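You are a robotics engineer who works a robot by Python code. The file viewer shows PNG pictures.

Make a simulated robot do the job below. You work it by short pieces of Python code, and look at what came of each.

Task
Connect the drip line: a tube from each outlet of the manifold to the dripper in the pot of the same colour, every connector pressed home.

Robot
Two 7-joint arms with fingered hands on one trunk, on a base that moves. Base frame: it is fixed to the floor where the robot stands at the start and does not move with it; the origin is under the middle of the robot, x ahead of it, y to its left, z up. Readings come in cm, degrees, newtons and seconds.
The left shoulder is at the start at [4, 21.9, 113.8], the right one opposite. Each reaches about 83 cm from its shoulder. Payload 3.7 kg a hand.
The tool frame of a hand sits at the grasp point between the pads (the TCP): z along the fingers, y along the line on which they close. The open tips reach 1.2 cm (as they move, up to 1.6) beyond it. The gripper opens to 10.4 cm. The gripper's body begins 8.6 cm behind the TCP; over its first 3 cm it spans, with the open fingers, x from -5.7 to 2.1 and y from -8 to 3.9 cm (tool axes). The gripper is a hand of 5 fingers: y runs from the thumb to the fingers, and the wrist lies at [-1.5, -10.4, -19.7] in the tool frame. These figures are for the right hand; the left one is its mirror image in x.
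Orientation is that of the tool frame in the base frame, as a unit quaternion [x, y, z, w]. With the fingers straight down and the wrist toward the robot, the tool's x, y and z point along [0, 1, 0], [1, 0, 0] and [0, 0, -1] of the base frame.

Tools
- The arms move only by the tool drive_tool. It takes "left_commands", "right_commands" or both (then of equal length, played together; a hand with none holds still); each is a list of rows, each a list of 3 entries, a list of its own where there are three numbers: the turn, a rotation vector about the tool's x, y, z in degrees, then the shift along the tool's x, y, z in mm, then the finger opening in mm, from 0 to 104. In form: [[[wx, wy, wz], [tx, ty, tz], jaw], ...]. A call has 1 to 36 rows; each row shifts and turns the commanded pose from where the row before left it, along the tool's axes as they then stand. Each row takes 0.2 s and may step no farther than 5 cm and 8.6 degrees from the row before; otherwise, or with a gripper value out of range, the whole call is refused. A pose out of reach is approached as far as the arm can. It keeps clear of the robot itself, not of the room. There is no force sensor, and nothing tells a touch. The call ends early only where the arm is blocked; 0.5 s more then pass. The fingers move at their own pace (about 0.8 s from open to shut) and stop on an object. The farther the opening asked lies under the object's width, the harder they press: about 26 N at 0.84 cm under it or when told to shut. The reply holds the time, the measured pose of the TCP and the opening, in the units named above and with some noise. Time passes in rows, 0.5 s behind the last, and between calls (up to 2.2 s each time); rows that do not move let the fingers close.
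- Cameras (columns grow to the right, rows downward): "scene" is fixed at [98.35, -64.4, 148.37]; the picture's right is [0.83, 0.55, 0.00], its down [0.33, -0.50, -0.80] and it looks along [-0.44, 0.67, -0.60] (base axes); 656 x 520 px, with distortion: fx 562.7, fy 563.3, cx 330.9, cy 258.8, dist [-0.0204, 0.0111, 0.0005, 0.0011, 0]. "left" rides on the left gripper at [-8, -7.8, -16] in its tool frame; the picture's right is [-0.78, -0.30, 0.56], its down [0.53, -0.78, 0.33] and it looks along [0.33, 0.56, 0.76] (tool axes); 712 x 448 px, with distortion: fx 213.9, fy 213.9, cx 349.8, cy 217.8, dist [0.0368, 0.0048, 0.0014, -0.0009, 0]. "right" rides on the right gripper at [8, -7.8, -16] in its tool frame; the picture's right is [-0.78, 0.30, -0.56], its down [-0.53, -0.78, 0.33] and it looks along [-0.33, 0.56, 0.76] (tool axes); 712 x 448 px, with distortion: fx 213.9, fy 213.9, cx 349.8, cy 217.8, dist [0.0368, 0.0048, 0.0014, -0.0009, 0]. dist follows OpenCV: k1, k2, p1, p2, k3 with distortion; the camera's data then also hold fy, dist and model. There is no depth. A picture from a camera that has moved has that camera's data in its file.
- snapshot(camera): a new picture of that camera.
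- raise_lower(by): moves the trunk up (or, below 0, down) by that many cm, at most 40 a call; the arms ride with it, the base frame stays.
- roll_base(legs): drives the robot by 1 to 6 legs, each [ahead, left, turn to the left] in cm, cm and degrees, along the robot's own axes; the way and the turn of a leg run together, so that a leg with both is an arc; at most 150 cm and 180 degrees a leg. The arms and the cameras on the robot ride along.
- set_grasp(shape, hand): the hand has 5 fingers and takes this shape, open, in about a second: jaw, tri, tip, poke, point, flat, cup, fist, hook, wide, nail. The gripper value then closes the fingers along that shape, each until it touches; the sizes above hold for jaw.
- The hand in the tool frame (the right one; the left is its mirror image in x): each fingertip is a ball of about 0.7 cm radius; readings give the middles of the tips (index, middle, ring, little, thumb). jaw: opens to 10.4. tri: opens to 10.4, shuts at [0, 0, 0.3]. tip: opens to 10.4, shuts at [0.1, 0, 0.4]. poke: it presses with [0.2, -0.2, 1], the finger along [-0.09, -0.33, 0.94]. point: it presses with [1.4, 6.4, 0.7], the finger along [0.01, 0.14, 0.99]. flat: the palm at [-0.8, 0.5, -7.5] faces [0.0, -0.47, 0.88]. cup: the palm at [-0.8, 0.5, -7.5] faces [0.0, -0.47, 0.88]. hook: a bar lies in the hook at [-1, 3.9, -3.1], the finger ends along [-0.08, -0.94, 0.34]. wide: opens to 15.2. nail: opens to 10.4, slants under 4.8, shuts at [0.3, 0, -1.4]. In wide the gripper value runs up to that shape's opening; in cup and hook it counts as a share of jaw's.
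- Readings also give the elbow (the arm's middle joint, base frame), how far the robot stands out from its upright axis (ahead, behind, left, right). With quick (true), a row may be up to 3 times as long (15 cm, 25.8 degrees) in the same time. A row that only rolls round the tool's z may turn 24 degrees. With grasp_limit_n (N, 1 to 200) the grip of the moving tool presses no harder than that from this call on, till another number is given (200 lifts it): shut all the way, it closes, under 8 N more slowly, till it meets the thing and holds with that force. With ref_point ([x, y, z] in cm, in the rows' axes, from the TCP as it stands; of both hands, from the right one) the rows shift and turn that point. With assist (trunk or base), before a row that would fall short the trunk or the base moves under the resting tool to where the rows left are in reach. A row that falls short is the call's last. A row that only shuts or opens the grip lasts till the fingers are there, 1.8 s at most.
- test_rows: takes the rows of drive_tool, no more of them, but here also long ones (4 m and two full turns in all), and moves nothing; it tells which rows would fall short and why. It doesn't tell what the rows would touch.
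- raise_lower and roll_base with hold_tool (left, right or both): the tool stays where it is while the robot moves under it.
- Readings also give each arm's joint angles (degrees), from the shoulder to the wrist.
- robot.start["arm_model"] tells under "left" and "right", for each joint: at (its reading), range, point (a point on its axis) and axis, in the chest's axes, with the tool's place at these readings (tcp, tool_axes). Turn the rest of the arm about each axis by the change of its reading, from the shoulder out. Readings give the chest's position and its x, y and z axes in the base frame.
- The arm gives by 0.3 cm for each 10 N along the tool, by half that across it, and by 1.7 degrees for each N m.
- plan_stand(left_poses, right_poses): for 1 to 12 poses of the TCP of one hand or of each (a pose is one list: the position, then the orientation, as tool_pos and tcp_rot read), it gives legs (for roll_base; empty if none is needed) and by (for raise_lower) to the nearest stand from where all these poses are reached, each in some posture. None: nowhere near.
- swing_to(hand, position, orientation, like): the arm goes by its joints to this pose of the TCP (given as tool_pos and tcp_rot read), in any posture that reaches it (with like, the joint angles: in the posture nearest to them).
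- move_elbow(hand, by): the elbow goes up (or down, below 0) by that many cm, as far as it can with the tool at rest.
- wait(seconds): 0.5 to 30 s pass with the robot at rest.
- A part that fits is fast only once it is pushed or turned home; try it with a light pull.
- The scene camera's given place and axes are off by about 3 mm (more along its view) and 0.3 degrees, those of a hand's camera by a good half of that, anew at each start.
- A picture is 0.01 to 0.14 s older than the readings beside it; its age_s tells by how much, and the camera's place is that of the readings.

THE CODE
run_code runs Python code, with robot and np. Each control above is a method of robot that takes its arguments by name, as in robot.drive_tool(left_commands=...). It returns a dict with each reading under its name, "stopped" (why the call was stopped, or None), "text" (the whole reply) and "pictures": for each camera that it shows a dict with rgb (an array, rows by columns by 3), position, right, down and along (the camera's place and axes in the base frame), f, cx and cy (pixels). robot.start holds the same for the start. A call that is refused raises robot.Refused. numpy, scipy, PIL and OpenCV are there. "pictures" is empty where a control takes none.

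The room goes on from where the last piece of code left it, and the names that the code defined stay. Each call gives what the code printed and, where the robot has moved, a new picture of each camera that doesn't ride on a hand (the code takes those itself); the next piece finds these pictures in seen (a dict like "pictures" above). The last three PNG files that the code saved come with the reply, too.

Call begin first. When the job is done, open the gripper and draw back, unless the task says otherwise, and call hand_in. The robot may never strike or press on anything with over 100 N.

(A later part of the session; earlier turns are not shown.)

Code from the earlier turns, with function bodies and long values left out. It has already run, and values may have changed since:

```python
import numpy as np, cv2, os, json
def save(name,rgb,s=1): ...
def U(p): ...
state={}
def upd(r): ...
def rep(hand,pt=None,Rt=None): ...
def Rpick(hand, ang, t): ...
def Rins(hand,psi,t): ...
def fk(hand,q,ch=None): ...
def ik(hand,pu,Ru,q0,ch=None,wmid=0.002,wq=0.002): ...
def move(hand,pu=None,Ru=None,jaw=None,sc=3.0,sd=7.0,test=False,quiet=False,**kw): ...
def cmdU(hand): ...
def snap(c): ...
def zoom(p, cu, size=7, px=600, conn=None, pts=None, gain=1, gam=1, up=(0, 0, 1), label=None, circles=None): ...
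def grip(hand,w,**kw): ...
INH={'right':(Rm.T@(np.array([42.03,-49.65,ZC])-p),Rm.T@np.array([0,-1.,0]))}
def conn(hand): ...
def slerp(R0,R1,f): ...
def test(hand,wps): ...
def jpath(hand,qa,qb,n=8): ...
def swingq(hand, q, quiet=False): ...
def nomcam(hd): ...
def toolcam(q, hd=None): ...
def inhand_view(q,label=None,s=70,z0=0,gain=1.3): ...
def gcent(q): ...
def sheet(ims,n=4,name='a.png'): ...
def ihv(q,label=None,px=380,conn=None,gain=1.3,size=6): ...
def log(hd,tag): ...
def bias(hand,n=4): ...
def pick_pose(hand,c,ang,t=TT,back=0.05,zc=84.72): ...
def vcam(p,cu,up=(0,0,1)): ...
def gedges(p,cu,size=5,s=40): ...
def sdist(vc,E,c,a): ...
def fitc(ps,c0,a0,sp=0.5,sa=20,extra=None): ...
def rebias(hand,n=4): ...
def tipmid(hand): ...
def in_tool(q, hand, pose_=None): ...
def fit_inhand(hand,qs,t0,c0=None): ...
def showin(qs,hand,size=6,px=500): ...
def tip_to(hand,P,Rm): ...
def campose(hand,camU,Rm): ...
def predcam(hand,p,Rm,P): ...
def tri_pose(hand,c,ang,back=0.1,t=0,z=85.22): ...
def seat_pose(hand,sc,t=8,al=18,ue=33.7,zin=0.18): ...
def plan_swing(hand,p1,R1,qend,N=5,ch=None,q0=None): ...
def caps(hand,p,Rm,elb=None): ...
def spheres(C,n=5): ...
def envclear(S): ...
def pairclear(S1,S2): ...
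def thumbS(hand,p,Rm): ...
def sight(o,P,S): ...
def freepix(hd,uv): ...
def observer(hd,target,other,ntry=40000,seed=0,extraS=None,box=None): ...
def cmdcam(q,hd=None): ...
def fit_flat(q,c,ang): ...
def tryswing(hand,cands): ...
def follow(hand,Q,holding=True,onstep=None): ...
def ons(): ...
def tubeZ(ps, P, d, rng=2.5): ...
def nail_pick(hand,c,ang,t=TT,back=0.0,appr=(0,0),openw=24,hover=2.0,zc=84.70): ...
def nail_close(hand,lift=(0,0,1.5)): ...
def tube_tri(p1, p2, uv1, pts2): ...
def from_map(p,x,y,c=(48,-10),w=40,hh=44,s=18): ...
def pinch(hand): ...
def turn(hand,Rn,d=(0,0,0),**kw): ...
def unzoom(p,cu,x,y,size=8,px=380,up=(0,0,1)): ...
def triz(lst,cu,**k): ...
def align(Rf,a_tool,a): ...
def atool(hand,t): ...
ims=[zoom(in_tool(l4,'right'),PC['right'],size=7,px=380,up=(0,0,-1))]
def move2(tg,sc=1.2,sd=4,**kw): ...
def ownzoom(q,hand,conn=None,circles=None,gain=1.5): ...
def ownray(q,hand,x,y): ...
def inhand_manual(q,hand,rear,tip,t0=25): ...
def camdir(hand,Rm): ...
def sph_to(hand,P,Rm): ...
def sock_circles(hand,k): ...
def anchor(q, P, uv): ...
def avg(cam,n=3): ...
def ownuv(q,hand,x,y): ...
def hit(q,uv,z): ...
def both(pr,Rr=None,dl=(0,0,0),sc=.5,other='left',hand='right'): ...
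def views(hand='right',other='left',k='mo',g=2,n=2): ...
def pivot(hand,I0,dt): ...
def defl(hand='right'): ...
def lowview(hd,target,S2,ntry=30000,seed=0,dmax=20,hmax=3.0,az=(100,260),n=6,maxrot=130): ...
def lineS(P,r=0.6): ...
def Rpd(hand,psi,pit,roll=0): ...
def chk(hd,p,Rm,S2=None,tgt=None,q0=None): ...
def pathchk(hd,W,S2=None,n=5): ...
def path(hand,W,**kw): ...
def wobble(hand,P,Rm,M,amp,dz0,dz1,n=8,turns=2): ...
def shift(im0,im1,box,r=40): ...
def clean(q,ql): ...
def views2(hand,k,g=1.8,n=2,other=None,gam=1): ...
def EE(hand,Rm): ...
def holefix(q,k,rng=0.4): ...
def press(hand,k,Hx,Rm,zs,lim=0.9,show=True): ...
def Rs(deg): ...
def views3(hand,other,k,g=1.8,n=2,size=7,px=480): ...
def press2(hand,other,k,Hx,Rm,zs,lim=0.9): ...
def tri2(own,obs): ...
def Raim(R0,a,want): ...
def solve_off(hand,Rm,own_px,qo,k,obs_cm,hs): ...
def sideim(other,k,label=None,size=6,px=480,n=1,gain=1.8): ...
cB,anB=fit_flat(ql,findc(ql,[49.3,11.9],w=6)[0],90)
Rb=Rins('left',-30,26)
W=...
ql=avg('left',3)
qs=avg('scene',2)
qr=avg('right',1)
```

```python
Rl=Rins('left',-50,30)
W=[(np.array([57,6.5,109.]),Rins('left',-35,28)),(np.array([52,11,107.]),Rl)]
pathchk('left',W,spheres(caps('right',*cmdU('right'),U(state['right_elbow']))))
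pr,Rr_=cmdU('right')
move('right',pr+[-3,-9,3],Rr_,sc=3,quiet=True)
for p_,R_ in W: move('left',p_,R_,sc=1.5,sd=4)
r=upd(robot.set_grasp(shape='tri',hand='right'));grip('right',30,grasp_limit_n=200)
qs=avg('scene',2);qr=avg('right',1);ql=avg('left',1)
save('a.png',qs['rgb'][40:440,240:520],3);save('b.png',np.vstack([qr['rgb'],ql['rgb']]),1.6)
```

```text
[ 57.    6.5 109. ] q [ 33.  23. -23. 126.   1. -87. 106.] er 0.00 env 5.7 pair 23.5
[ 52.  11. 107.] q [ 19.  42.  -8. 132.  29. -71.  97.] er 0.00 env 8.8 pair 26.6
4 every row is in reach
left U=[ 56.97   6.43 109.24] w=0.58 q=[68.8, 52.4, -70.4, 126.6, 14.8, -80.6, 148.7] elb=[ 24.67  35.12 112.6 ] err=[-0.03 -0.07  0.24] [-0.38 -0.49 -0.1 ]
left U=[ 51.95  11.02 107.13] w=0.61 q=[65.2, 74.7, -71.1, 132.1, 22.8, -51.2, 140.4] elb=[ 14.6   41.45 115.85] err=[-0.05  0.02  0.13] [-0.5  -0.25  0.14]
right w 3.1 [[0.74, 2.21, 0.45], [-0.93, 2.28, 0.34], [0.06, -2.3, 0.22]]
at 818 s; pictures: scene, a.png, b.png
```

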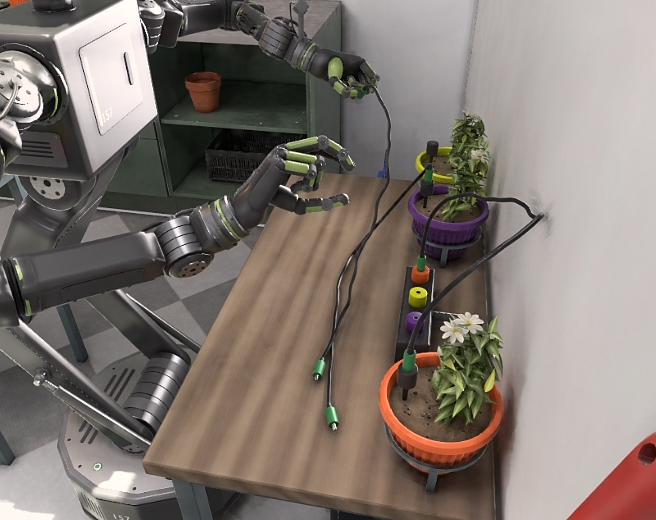

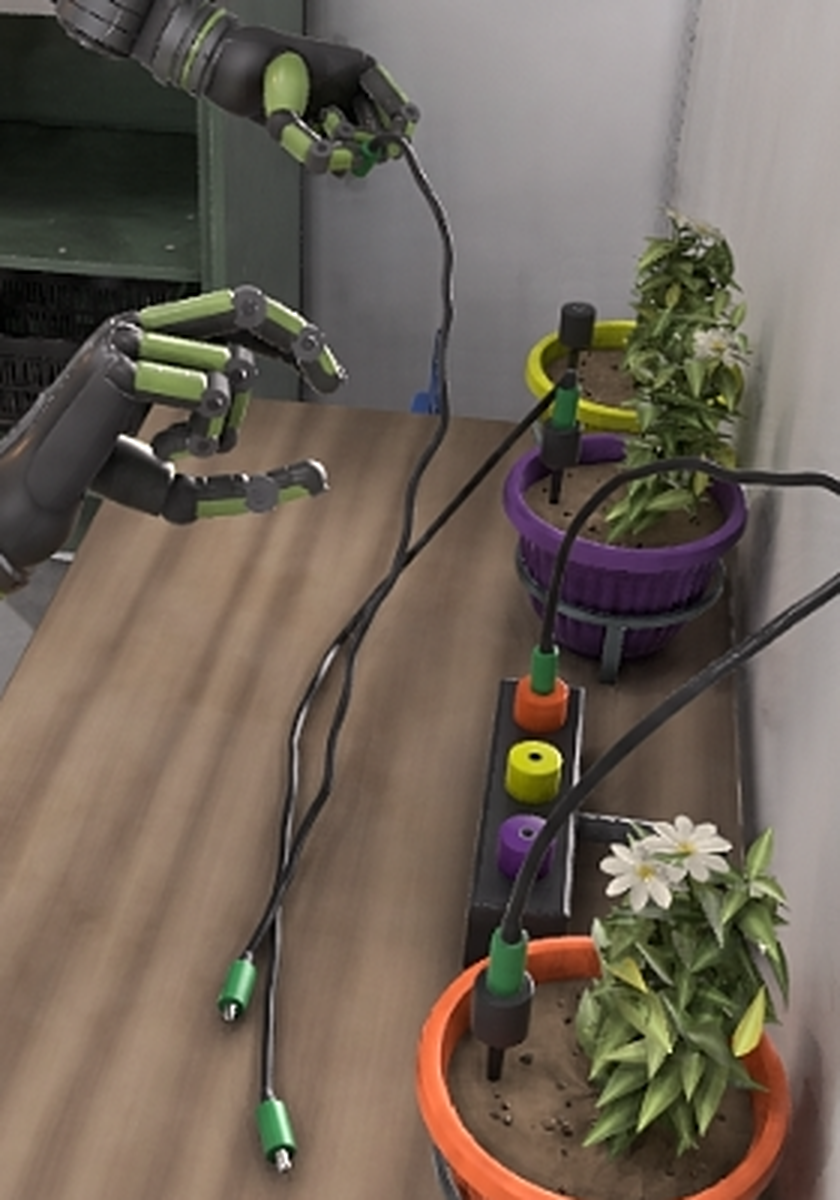

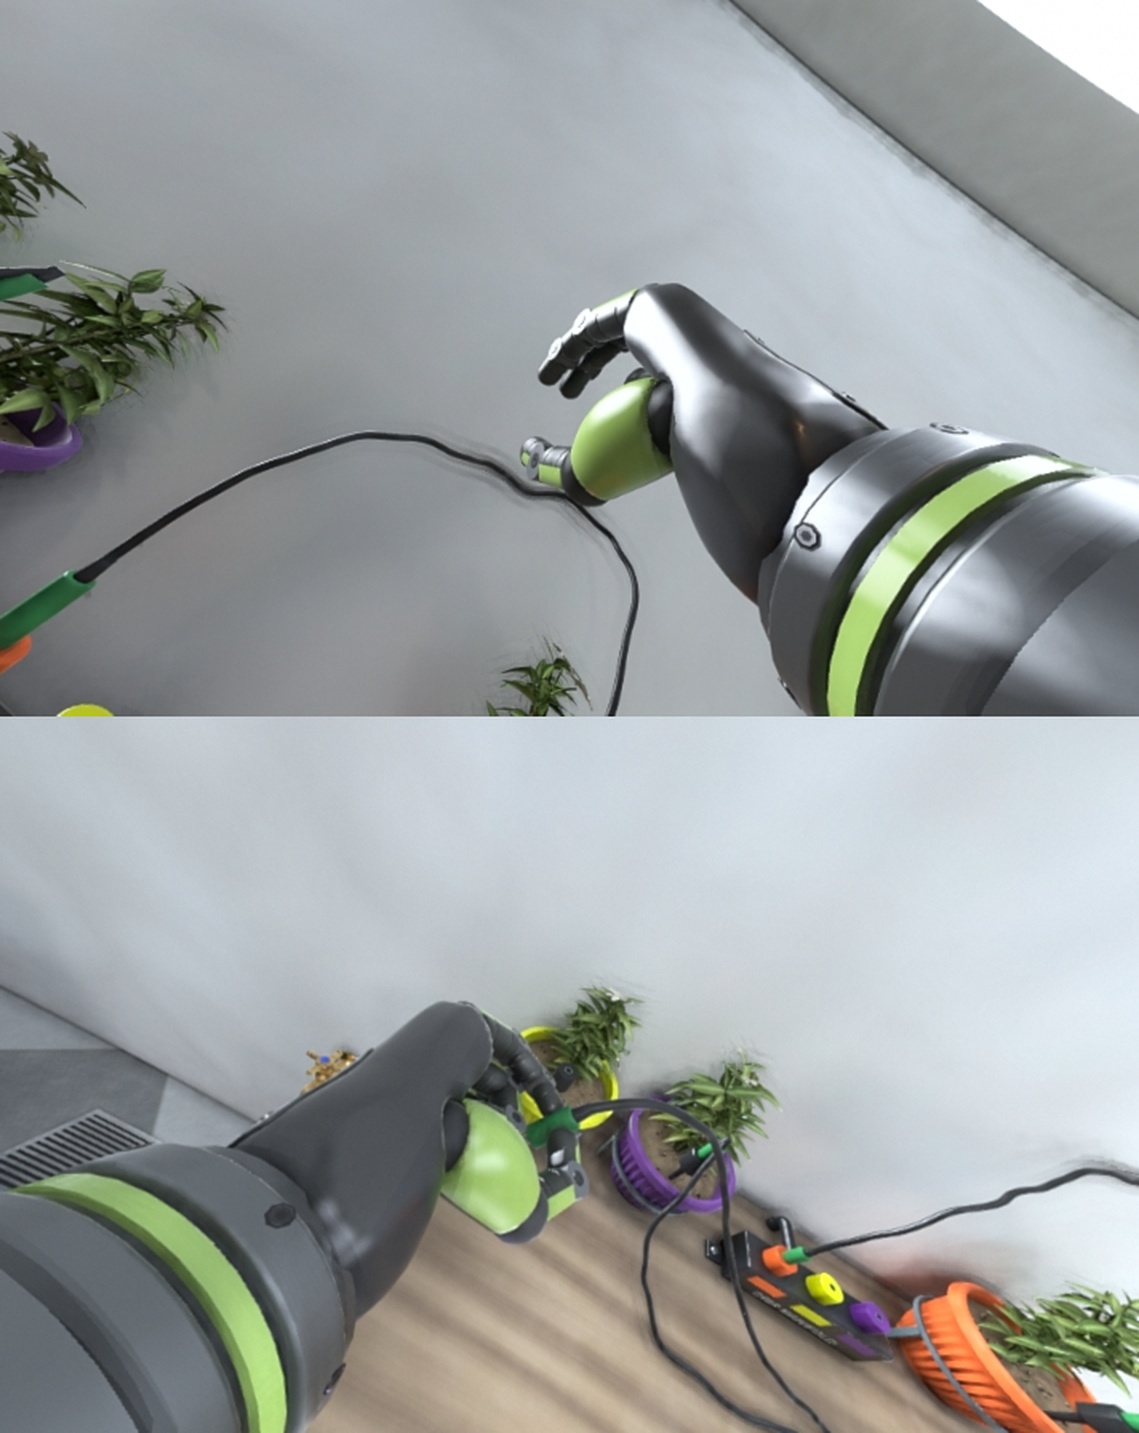

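```python
sp=np.array([[385,138],[405,145],[420,175],[440,210],[448,260],[446,310],[441,360],[443,410],[435,445],[415,485],[408,540],[385,590],[355,650],[340,710],[328,780],[300,850]])/3+[240,40]
lp=(np.array([[580,1111],[620,1102],[660,1107],[695,1122],[716,1150],[724,1200],[728,1260],[740,1310],[765,1360],[800,1405],[828,1432]])-[0,716.8])/1.6
PT=[]
for uv in sp:
    X,e=tube_tri(qs,ql,uv,lp);PT.append(X)
    L=sum(np.linalg.norm(a_-b_) for a_,b_ in zip(PT[1:],PT[:-1]));print(X,e,'L=%.1f'%L)
```

```text
[ 53.25   5.68 111.23] 0.0 L=0.0
[ 54.26   7.26 110.18] 0.15 L=2.1
[ 55.29   8.6  107.89] 0.0 L=5.0
[ 57.18   2.93 107.9 ] 0.0 L=11.0
[ 58.06  -0.05 105.92] 0.04 L=14.7
[ 58.3   -2.29 103.65] 0.04 L=17.8
[ 58.36  -4.48 101.39] 0.03 L=21.0
[58.86 -6.49 99.11] 0.02 L=24.1
[58.56 -7.98 97.46] 0.05 L=26.3
[57.72 -9.73 95.64] 0.04 L=29.0
[ 57.68 -12.25  93.28] 0.02 L=32.4
[ 56.66 -14.9   91.29] 0.04 L=35.9
[ 55.49 -18.5   89.33] 0.03 L=40.2
[ 55.16 -22.11  87.61] 0.0 L=44.2
[ 55.09 -26.04  85.62] 0.02 L=48.6
[ 54.6  -30.48  84.31] 0.32 L=53.2
at 818 s; pictures: none, as the robot has not moved
```

```python
Pt=np.array([58.35,-4.4,101.5]);Rr_=Rpick('right',-88,-42);print(Rr_)
Pr=Pt-Rr_@[0,-0.1,0.25]
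SLh=np.vstack([spheres(caps('left',*cmdU('left'),U(state['left_elbow']))),lineS([[66.4,-22.3,91],[67,-22,100],[72,-23,110],[77,-28,114]]),lineS([[66.2,-5.3,98],[66.2,-5.3,102],[60,-10,93]])])
W=[(np.array([55,-22,112.]),slerp(cmdU('right')[1],Rr_,0.6)),(Pr-Rr_[:,2]*8,Rr_),(Pr-Rr_[:,2]*3,Rr_)]
pathchk('right',W+[(Pr,Rr_),(np.array([62,1.5,117.5]),Rpick('right',-113,-30))],SLh)
```

```text
[[-0.03  1.   -0.02]
 [ 0.74  0.03  0.67]
 [ 0.67  0.   -0.74]]
[ 55. -22. 112.] q [ 67.  56. -61. 124.  29. -50.  77.] er 0.00 env 16.0 pair 12.1
[ 58.64  -9.91 107.63] q [ 73.  31. -63.  95.  62. -57.  73.] er 0.00 env 5.0 pair 6.6
[ 58.53  -6.57 103.92] q [ 70.  27. -65.  93.  56. -54.  76.] er 0.00 env 3.9 pair 2.7
[ 58.46  -4.56 101.69] q [ 67.  23. -66.  91.  51. -53.  78.] er 0.00 env 2.9 pair 1.0
[ 62.    1.5 117.5] q [103.   0. -81.  67.  59. -78. 102.] er 0.00 env 2.2 pair 2.4
18 every row is in reach
at 818 s; pictures: scene
```

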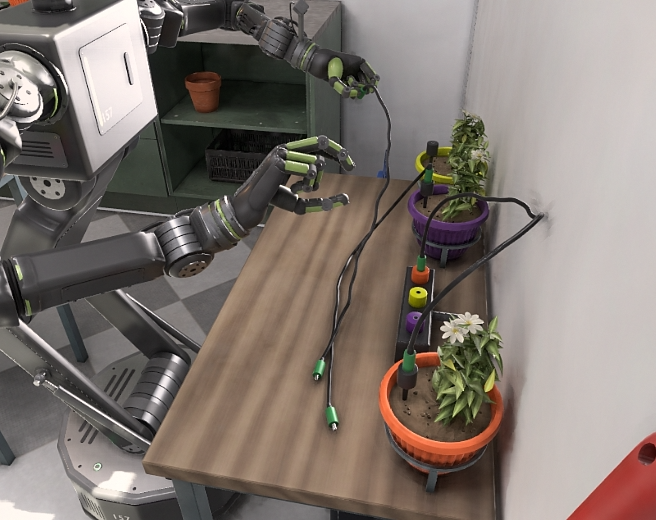

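```python
move('left',[49,11,107],Rl,sc=1)
Pt=Pt+[-2.3,0,0];Pr=Pt-Rr_@[0,-0.1,0.25]
W=[(np.array([54,-22,112.]),slerp(cmdU('right')[1],Rr_,0.6)),(Pr-Rr_[:,2]*8,Rr_),(Pr-Rr_[:,2]*3.5,Rr_)]
for p_,R_ in W: move('right',p_,R_,sc=2.5)
rebias('right',3)
qr=avg('right',1);ql=avg('left',1);qs=snap('scene')
d=np.array([0.05,-0.69,-0.72]);Pt2=tubeZ([ql,qr],Pt,d,rng=2);print(Pt2)
save('a.png',np.hstack([zoom(x,Pt2,size=12,px=480,gain=1.3,circles=[(Pt2,d/np.linalg.norm(d),.3)]) for x in (qr,ql,qs)]))
```

```text
left U=[ 49.03  11.12 107.06] w=0.61 q=[63.2, 78.8, -70.5, 138.0, 20.6, -52.5, 143.3] elb=[ 12.08  41.91 116.26] err=[0.03 0.12 0.06] [-0.36 -0.16  0.05]
right U=[ 54.04 -22.08 112.11] w=3.1 q=[72.0, 58.4, -67.0, 127.1, 27.3, -49.3, 81.8] elb=[ 23.03 -58.59 114.63] err=[ 0.04 -0.08  0.11] [ 0.22 -0.02  0.06]
right U=[ 56.65  -9.97 107.73] w=3.1 q=[78.8, 35.6, -71.0, 101.4, 62.9, -53.5, 81.1] elb=[ 31.92 -49.67 114.59] err=[ 0.31 -0.05  0.1 ] [ 0.16 -0.06 -0.09]
right U=[ 56.37  -6.79 104.52] w=3.1 q=[75.6, 31.1, -72.7, 99.9, 56.1, -52.3, 84.9] elb=[ 32.81 -47.31 112.68] err=[0.13 0.11 0.23] [ 0.02  0.02 -0.23]
[ 56.4   -4.07 101.21]
at 825 s; pictures: scene, a.png
```

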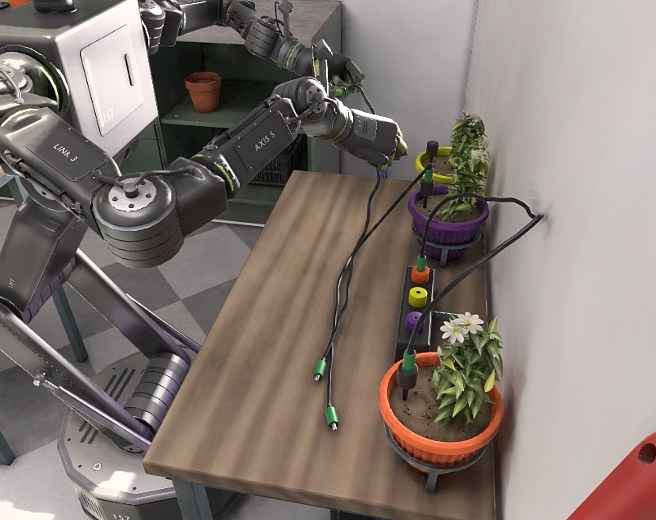

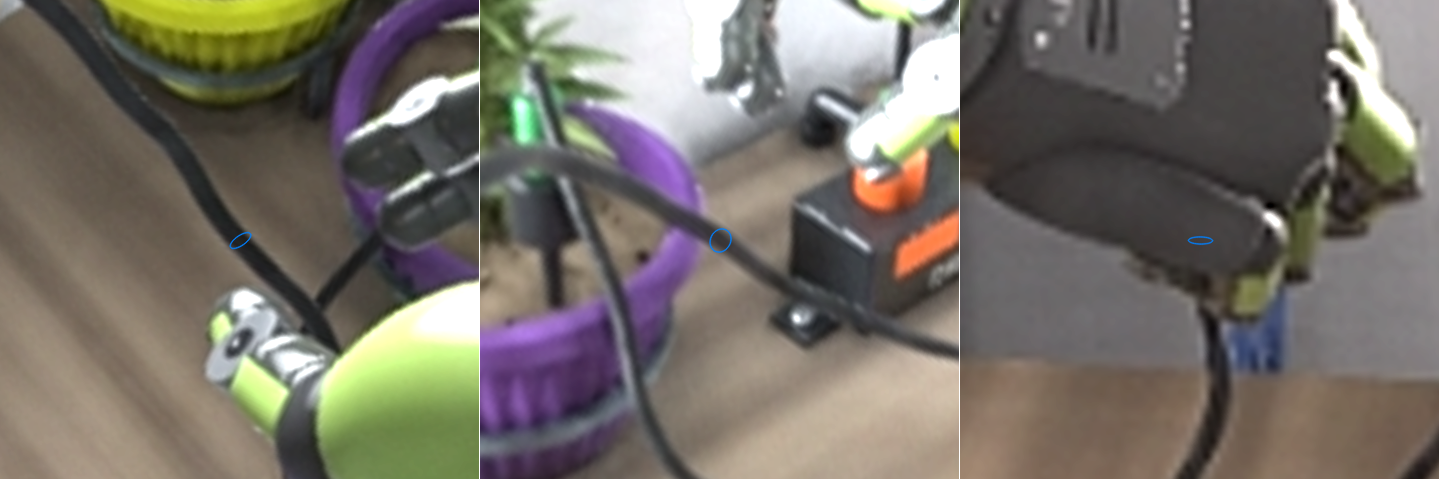

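```python
Pr=Pt2-Rr_@[0,-0.1,0.25]
move('right',Pr,Rr_,sc=1)
qr0=cmdcam(snap('right'));ql0=cmdcam(snap('left'))
grip('right',0,grasp_limit_n=12);upd(robot.wait(seconds=0.5))
move('right',Pr+[0,0,3],Rr_,sc=1)
qr1=cmdcam(snap('right'));ql1=cmdcam(snap('left'))
save('a.png',np.hstack([zoom(toolcam(x),[0,0,.3],size=9,px=360,gain=1.3,up=(1,0,0)) for x in (qr0,qr1)]+[zoom(ql0,Pt2,size=9,px=360,gain=1.3),zoom(ql1,Pt2+[0,0,3],size=9,px=360,gain=1.3)]))
```

```text
right U=[ 56.39  -4.45 101.26] w=3.1 q=[72.3, 26.9, -74.1, 97.3, 50.3, -50.8, 87.3] elb=[ 33.48 -45.13 110.9 ] err=[-0.11 -0.22 -0.13] [ 0.07 -0.12 -0.11]
right w 0.0 [[0.94, 0.31, 0.32], [-0.74, 0.4, 0.56], [0.08, -1.5, 0.41]]
right U=[ 56.33  -4.48 104.36] w=0.0 q=[75.1, 26.9, -72.3, 98.0, 53.4, -53.7, 86.7] elb=[ 33.58 -45.47 112.28] err=[-0.18 -0.25 -0.03] [ 0.02  0.02 -0.23]
at 829 s; pictures: scene, a.png
```

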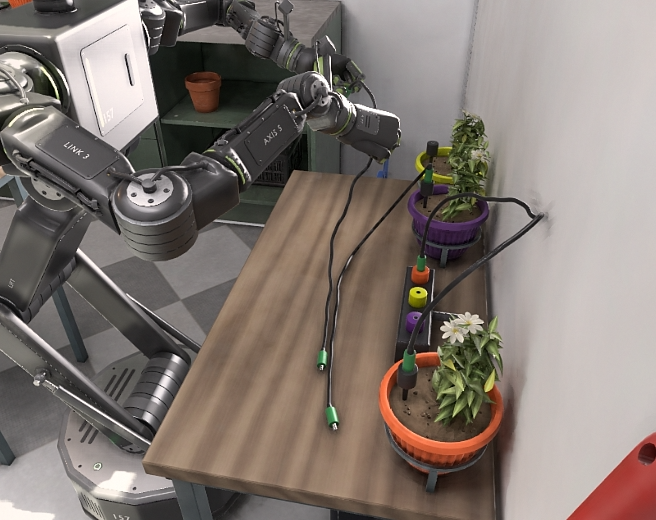

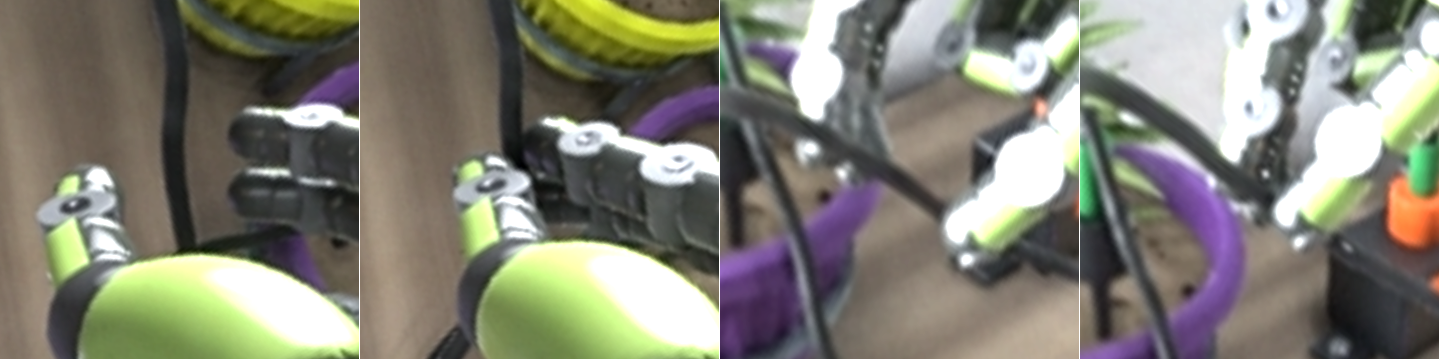

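```python
def pairpath(WL,WR,n=4):
    pl0,Rl0=cmdU('left');pr0,Rr0=cmdU('right');qL_=np.array(state['left_joint angles']);qR_=np.array(state['right_joint angles'])
    for (pl1,Rl1),(pr1,Rr1) in zip(WL,WR):
        m=99
        for f in np.linspace(0,1,n+1)[1:]:
            a_=pl0+(pl1-pl0)*f;A_=slerp(Rl0,Rl1,f);b_=pr0+(pr1-pr0)*f;B_=slerp(Rr0,Rr1,f)
            qL_,e1=ik('left',a_,A_,qL_);qR_,e2=ik('right',b_,B_,qR_)
            m=min(m,pairclear(spheres(caps('left',a_,A_,fk('left',qL_)[2][3])),spheres(caps('right',b_,B_,fk('right',qR_)[2][3]))))
        print('pair %.1f'%m,np.round(qL_),np.round(qR_),'er %.2f %.2f'%(e1,e2),'dist %.1f'%np.linalg.norm(pl1-pr1));pl0,Rl0,pr0,Rr0=pl1,Rl1,pr1,Rr1
    test('left',WL);test('right',WR)
WL=[(np.array([54,11,104.]),Rins('left',-40,26)),(np.array([58,11.3,101.5]),Rins('left',-30,20))]
WR=[(np.array([56,-3,112.]),Rpick('right',-95,-35)),(np.array([54,0.5,118.]),Rpick('right',-105,-22))]
pairpath(WL+[(np.array([67.3,11.3,100.5]),Rins('left',-30,20))],WR+[(np.array([63,0.5,117.5]),Rpick('right',-105,-22))])
```

```text
pair 11.4 [ 22.  48. -25. 130.   9. -67. 122.] [ 89.  20. -74.  96.  57. -70.  95.] er 0.00 0.00 dist 16.2
pair 10.1 [ 13.  18. -11. 121. -10. -62. 106.] [112.   6. -87.  83.  72. -81. 103.] er 0.00 0.00 dist 20.1
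pair 10.1 [ 26.  14. -12.  99. -10. -53. 104.] [108.  -1. -87.  58.  71. -74.  85.] er 0.00 0.00 dist 20.6
6 every row is in reach
6 every row is in reach
at 829 s; pictures: scene
```

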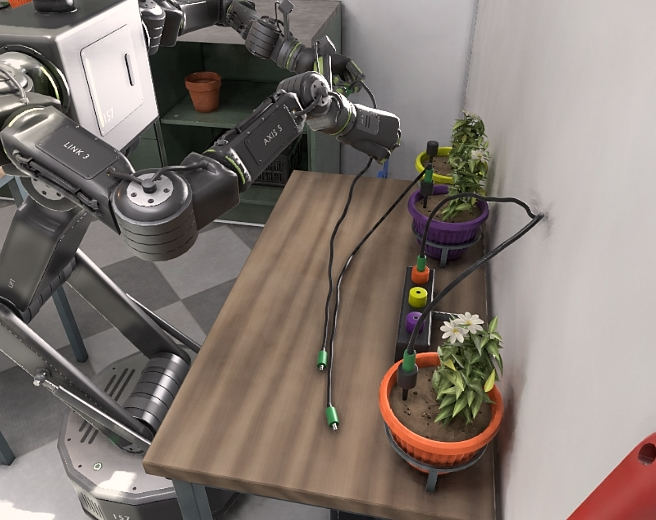

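```python
import inspect
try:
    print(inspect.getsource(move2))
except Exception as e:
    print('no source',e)
import dis
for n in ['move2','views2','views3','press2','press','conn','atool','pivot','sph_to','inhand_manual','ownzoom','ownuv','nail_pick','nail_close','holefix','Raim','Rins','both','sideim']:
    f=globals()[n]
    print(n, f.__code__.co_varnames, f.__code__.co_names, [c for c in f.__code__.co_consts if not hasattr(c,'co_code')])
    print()
qs=snap('scene'); ql=snap('left'); qr=snap('right')
save('a.png',qs['rgb'],2); save('b.png',ql['rgb'],2); save('c.png',qr['rgb'],2)
print(state.keys())
rep('left'); rep('right')
```

```text
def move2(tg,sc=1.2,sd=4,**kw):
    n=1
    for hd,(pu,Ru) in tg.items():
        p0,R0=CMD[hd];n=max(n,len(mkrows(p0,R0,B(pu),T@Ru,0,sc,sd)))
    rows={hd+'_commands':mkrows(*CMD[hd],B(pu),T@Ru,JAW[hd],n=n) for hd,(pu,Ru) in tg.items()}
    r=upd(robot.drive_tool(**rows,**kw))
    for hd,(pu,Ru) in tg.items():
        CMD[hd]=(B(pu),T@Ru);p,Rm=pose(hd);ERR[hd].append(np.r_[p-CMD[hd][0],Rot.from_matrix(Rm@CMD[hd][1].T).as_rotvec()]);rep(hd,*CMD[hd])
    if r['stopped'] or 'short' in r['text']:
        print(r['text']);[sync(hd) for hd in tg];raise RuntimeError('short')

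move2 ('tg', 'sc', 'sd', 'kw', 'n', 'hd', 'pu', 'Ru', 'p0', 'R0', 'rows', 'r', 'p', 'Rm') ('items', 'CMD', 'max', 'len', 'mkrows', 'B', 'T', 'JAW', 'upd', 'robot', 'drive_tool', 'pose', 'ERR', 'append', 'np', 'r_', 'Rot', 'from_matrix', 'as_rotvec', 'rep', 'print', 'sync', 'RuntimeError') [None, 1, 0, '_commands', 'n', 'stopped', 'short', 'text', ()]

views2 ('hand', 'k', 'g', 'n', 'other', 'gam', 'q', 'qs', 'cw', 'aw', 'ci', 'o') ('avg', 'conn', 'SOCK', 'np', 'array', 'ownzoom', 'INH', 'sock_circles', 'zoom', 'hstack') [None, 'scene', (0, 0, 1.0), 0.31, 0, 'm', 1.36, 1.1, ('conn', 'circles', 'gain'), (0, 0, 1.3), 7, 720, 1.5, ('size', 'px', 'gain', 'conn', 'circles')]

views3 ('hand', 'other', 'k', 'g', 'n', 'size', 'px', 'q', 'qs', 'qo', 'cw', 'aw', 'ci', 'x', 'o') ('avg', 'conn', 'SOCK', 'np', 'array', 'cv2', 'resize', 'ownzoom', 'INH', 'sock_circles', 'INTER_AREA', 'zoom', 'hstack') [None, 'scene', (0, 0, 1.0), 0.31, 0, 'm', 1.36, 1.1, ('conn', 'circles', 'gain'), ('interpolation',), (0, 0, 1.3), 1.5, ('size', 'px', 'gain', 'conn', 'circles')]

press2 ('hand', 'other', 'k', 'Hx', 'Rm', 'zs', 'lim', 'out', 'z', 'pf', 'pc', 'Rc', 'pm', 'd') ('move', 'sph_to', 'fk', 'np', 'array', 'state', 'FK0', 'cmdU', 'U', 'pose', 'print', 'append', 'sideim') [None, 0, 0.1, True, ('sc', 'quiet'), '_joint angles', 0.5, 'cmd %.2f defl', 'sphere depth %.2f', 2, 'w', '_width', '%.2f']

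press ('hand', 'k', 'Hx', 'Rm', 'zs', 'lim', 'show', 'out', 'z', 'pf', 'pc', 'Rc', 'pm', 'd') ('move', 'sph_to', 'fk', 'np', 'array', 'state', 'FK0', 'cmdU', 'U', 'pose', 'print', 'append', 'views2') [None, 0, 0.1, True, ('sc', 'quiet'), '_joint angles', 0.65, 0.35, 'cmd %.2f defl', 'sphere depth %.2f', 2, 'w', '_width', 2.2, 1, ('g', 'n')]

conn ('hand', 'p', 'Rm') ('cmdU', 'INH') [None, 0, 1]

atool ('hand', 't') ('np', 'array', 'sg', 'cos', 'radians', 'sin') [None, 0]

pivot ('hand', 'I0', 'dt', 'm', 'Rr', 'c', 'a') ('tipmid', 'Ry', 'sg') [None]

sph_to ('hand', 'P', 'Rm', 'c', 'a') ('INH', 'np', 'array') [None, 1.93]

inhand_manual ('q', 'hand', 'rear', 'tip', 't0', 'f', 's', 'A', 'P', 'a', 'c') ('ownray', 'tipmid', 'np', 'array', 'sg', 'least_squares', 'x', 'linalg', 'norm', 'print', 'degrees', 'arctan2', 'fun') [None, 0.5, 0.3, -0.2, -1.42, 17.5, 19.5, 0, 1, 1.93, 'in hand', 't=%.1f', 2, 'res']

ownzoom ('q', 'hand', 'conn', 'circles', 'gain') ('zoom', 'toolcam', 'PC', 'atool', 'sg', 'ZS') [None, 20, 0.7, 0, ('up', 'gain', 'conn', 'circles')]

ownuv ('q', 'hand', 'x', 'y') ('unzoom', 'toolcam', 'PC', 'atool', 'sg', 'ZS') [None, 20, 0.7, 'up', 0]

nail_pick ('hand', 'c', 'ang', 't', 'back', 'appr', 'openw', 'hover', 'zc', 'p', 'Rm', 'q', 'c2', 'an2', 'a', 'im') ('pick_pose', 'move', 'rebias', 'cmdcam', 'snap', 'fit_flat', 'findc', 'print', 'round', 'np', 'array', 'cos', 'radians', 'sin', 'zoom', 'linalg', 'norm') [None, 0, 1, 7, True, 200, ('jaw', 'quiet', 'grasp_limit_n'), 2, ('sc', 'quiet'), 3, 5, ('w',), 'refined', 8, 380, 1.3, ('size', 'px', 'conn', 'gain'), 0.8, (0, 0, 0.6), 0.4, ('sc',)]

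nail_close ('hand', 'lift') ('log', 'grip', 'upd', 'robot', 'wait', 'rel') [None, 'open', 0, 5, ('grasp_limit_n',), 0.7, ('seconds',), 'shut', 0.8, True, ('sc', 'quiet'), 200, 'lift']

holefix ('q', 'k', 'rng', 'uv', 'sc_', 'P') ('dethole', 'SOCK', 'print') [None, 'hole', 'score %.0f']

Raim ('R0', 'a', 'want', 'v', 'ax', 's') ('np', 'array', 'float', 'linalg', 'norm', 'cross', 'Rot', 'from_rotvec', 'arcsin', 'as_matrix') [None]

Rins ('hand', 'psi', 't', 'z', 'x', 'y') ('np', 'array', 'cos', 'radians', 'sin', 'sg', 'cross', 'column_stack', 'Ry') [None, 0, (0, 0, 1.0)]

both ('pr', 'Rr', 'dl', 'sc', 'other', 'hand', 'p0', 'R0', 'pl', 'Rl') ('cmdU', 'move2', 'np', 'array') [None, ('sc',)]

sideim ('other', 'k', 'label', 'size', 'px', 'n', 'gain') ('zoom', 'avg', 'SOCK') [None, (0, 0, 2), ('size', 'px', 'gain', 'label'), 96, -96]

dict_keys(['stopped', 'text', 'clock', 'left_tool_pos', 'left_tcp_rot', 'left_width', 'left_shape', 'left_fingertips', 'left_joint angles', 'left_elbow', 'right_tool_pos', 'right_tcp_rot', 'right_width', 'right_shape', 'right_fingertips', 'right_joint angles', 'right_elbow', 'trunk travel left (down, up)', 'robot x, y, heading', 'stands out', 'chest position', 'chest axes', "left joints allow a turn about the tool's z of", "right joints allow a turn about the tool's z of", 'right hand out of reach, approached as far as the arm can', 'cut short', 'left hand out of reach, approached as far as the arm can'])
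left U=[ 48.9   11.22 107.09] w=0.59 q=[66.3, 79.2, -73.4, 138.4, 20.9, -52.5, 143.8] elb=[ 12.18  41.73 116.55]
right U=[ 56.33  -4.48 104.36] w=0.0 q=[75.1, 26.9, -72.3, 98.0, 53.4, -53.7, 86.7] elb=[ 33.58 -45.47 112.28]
at 829 s; pictures: a.png, b.png, c.png
```

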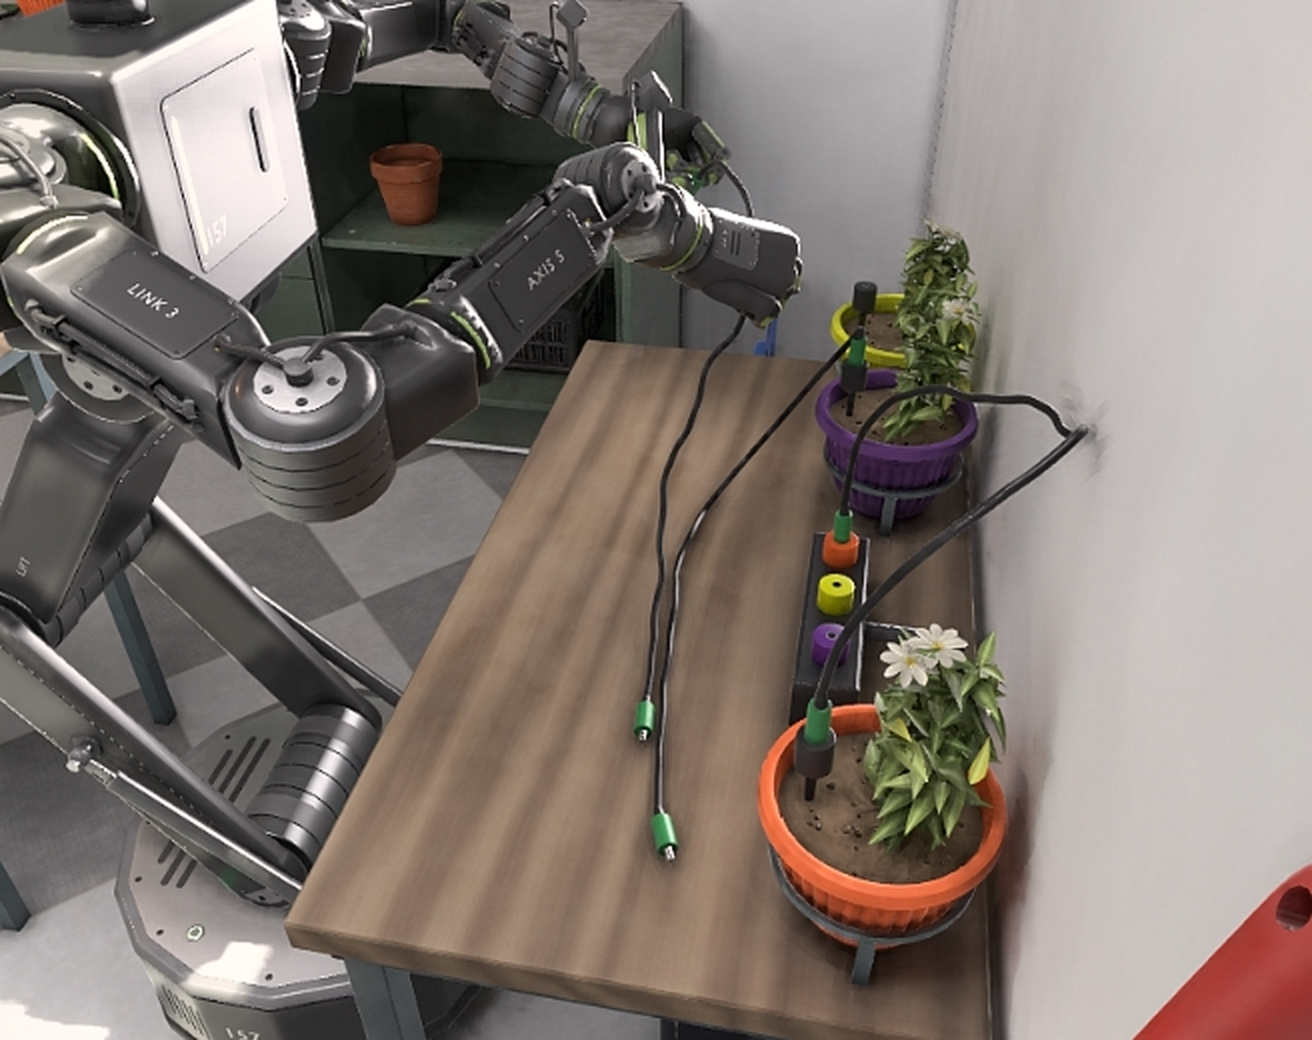

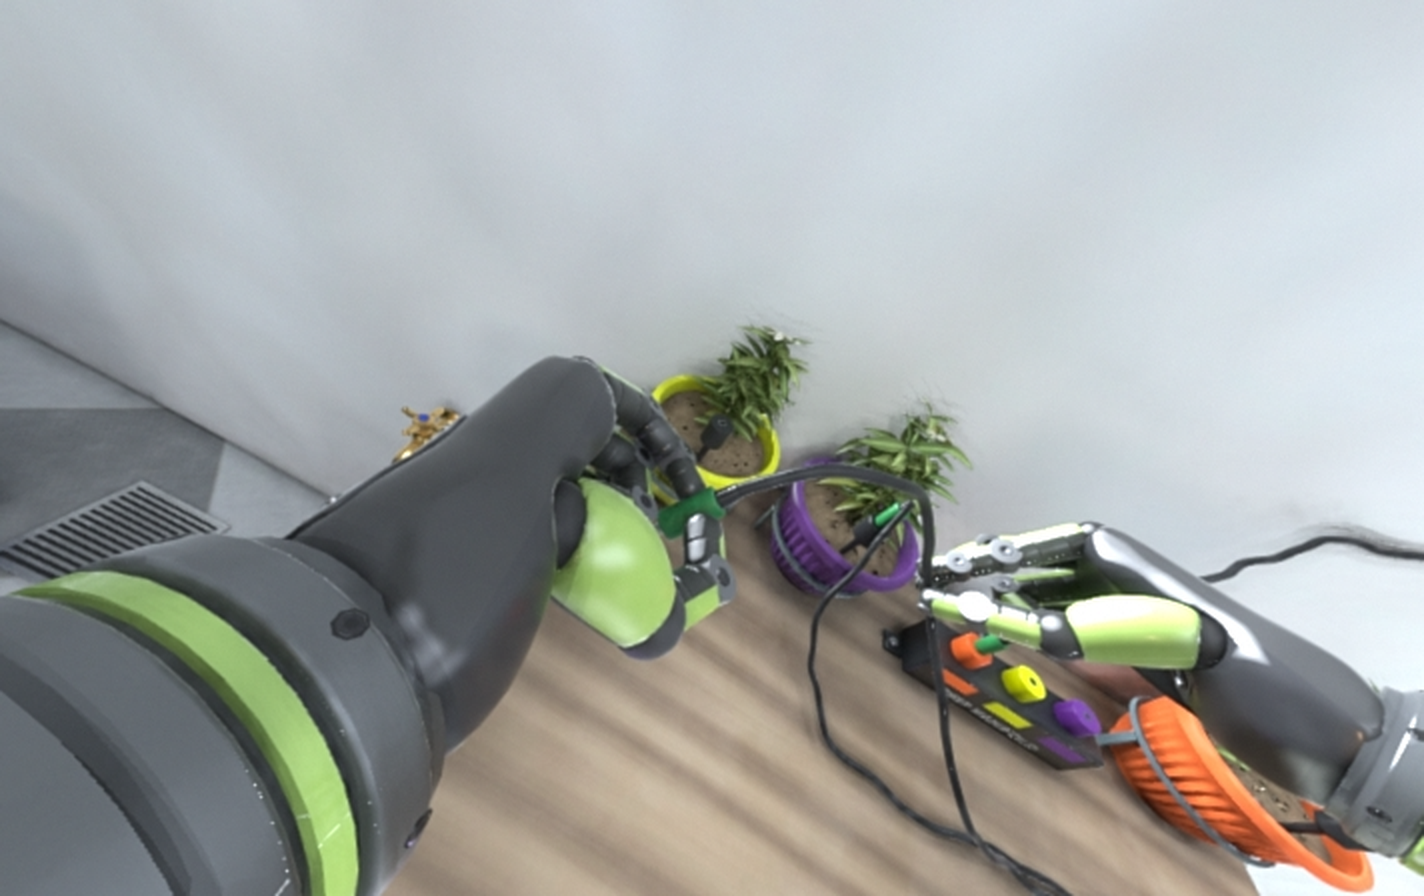

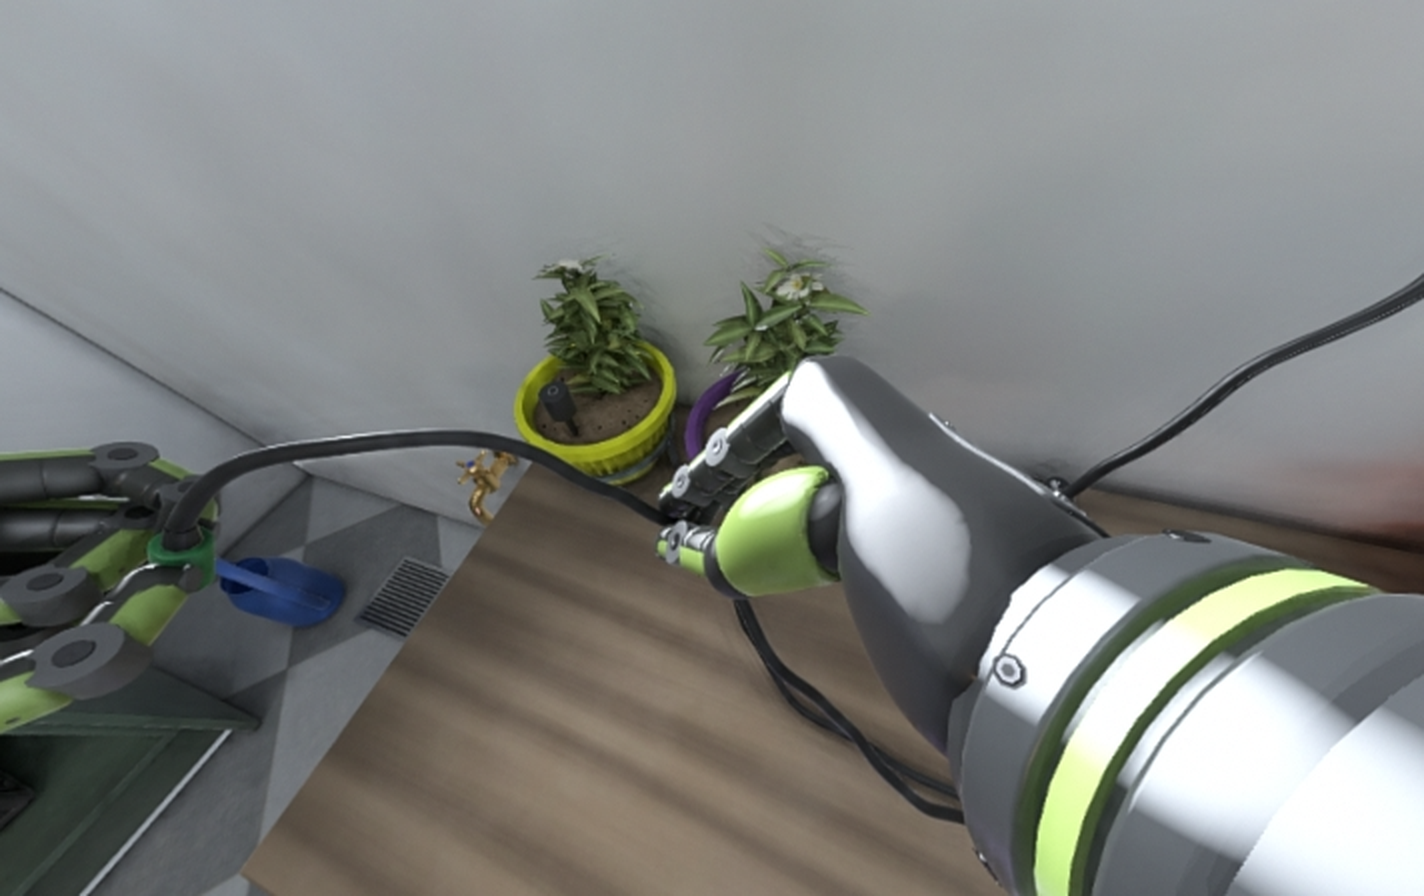

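```python
for (pl,Rl),(pr,Rr) in zip(WL,WR):
    move2({'left':(pl,Rl),'right':(pr,Rr)},sc=1.2,sd=4)
ql=avg('left',2); qr=avg('right',2)
save('a.png',np.vstack([ql['rgb'],qr['rgb']]),1.5)
save('b.png',ownzoom(ql,'left',conn=INH['left']))
print(state['left_width'],state['right_width'])
```

```text
left U=[ 54.08  11.13 104.05] w=0.59 q=[60.1, 67.1, -73.7, 130.3, 6.0, -62.4, 154.8] elb=[ 17.15  39.72 112.84] err=[0.08 0.13 0.05] [-0.44 -0.07 -0.04]
right U=[ 55.96  -3.15 111.9 ] w=0.0 q=[87.0, 20.0, -71.4, 97.0, 55.3, -71.5, 93.8] elb=[ 36.13 -41.64 118.39] err=[-0.04 -0.15 -0.1 ] [0.03 0.01 0.36]
left U=[ 57.98  11.45 101.7 ] w=0.58 q=[50.7, 56.0, -68.8, 121.5, -7.5, -70.4, 161.7] elb=[ 20.21  36.38 107.67] err=[-0.02  0.15  0.2 ] [-0.16 -0.12 -0.06]
right U=[ 53.76   0.59 117.93] w=0.0 q=[101.5, 3.9, -73.4, 84.2, 60.1, -92.2, 98.8] elb=[ 35.95 -32.67 126.21] err=[-0.24  0.09 -0.07] [-0.22 -0.11  0.14]
0.58 0.0
at 835 s; pictures: scene, a.png, b.png
```

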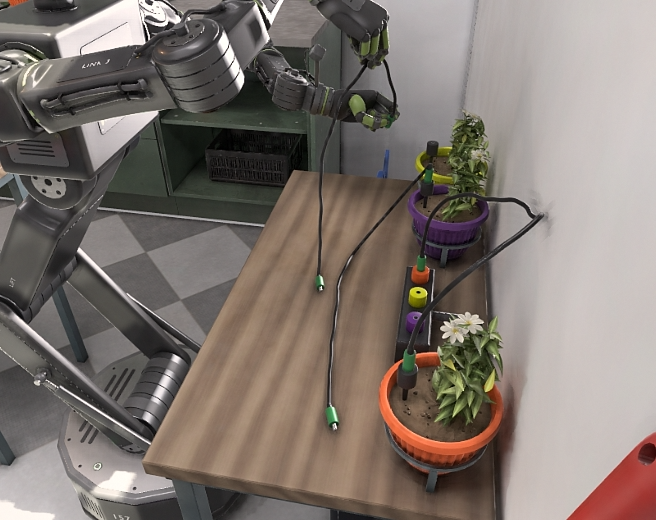

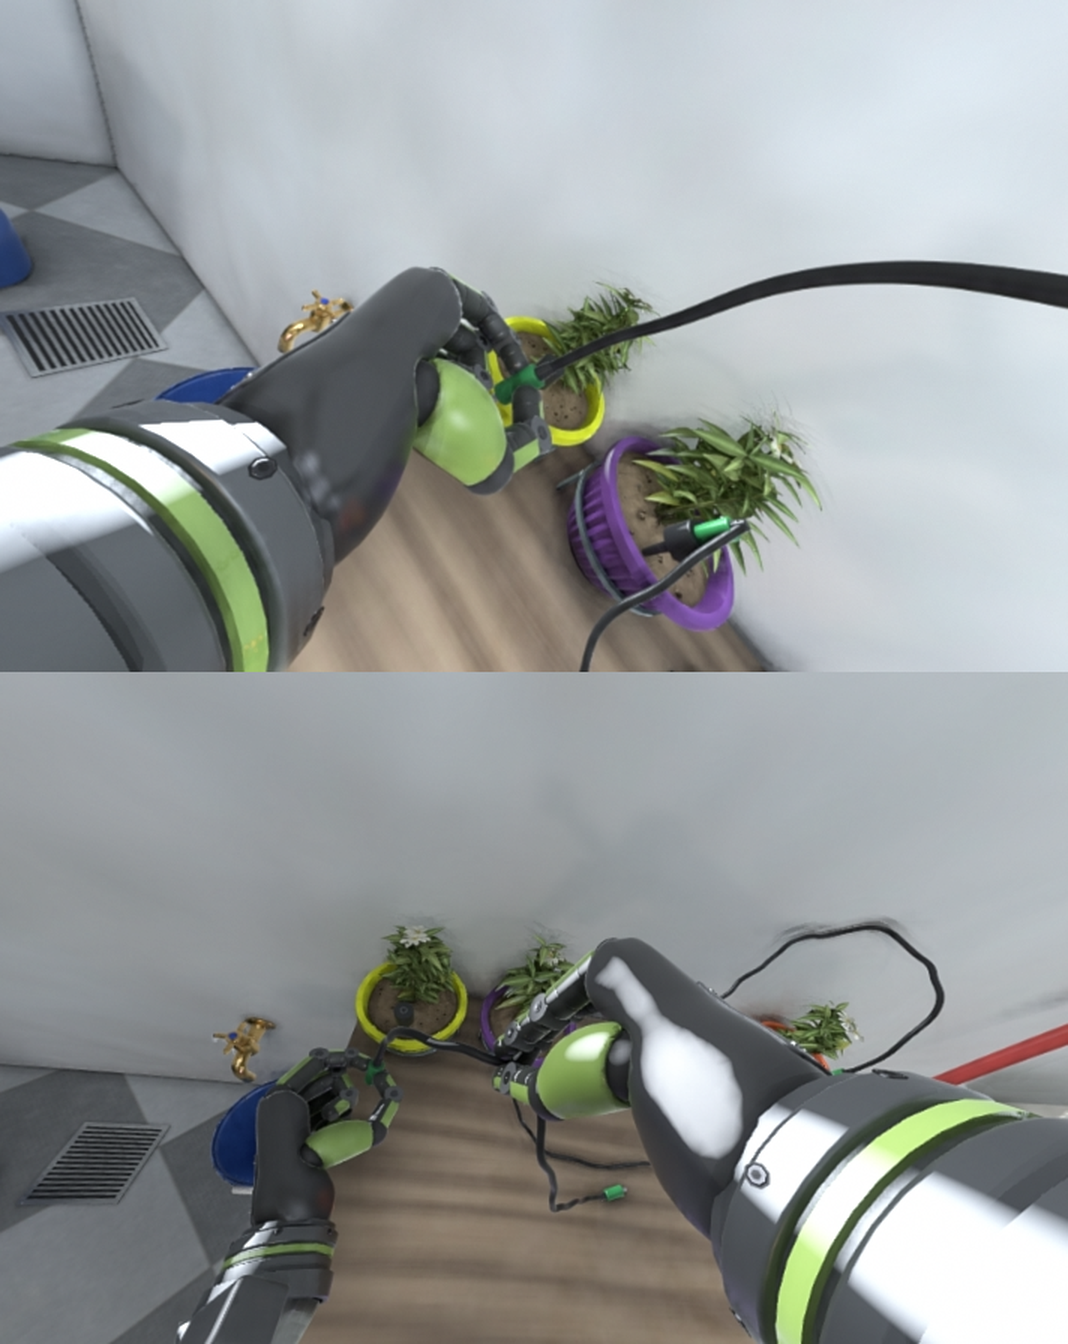

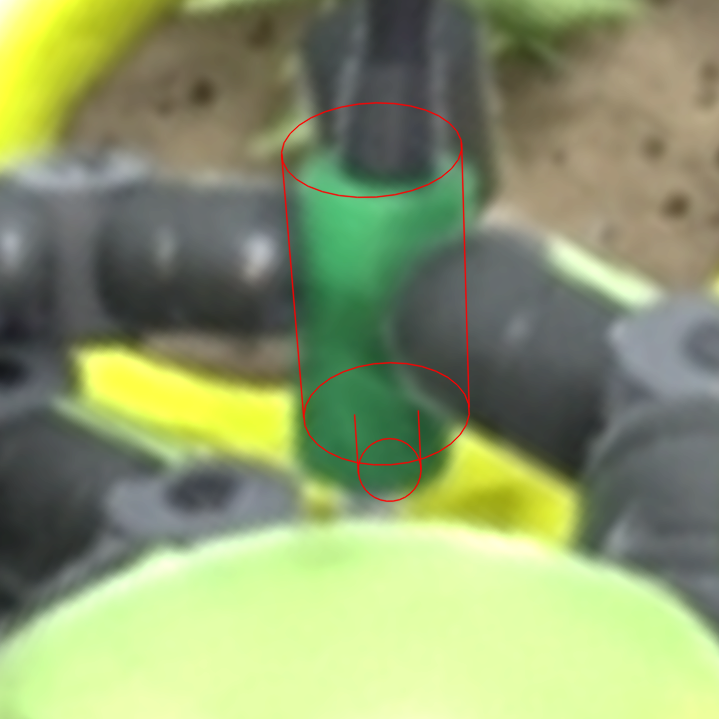

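```python
grip('left',45)
upd(robot.wait(seconds=1.0))
ql=avg('left',2)
p,Rm=cmdU('left')
im1=ownzoom(ql,'left')
qr=avg('right',2); qs=avg('scene',2)
c0,a0=conn('left')
save('a.png',np.vstack([ql['rgb'],qr['rgb']]),1.5)
save('b.png',np.hstack([zoom(x,c0,size=12,px=480,gain=1.5,conn=(c0,a0)) for x in (ql,qr,qs)]))
```

```text
left w 4.56 [[-0.13, 2.94, -1.5], [0.77, -0.51, -4.77], [-0.11, -3.15, -1.52]]
at 839 s; pictures: scene, a.png, b.png
```

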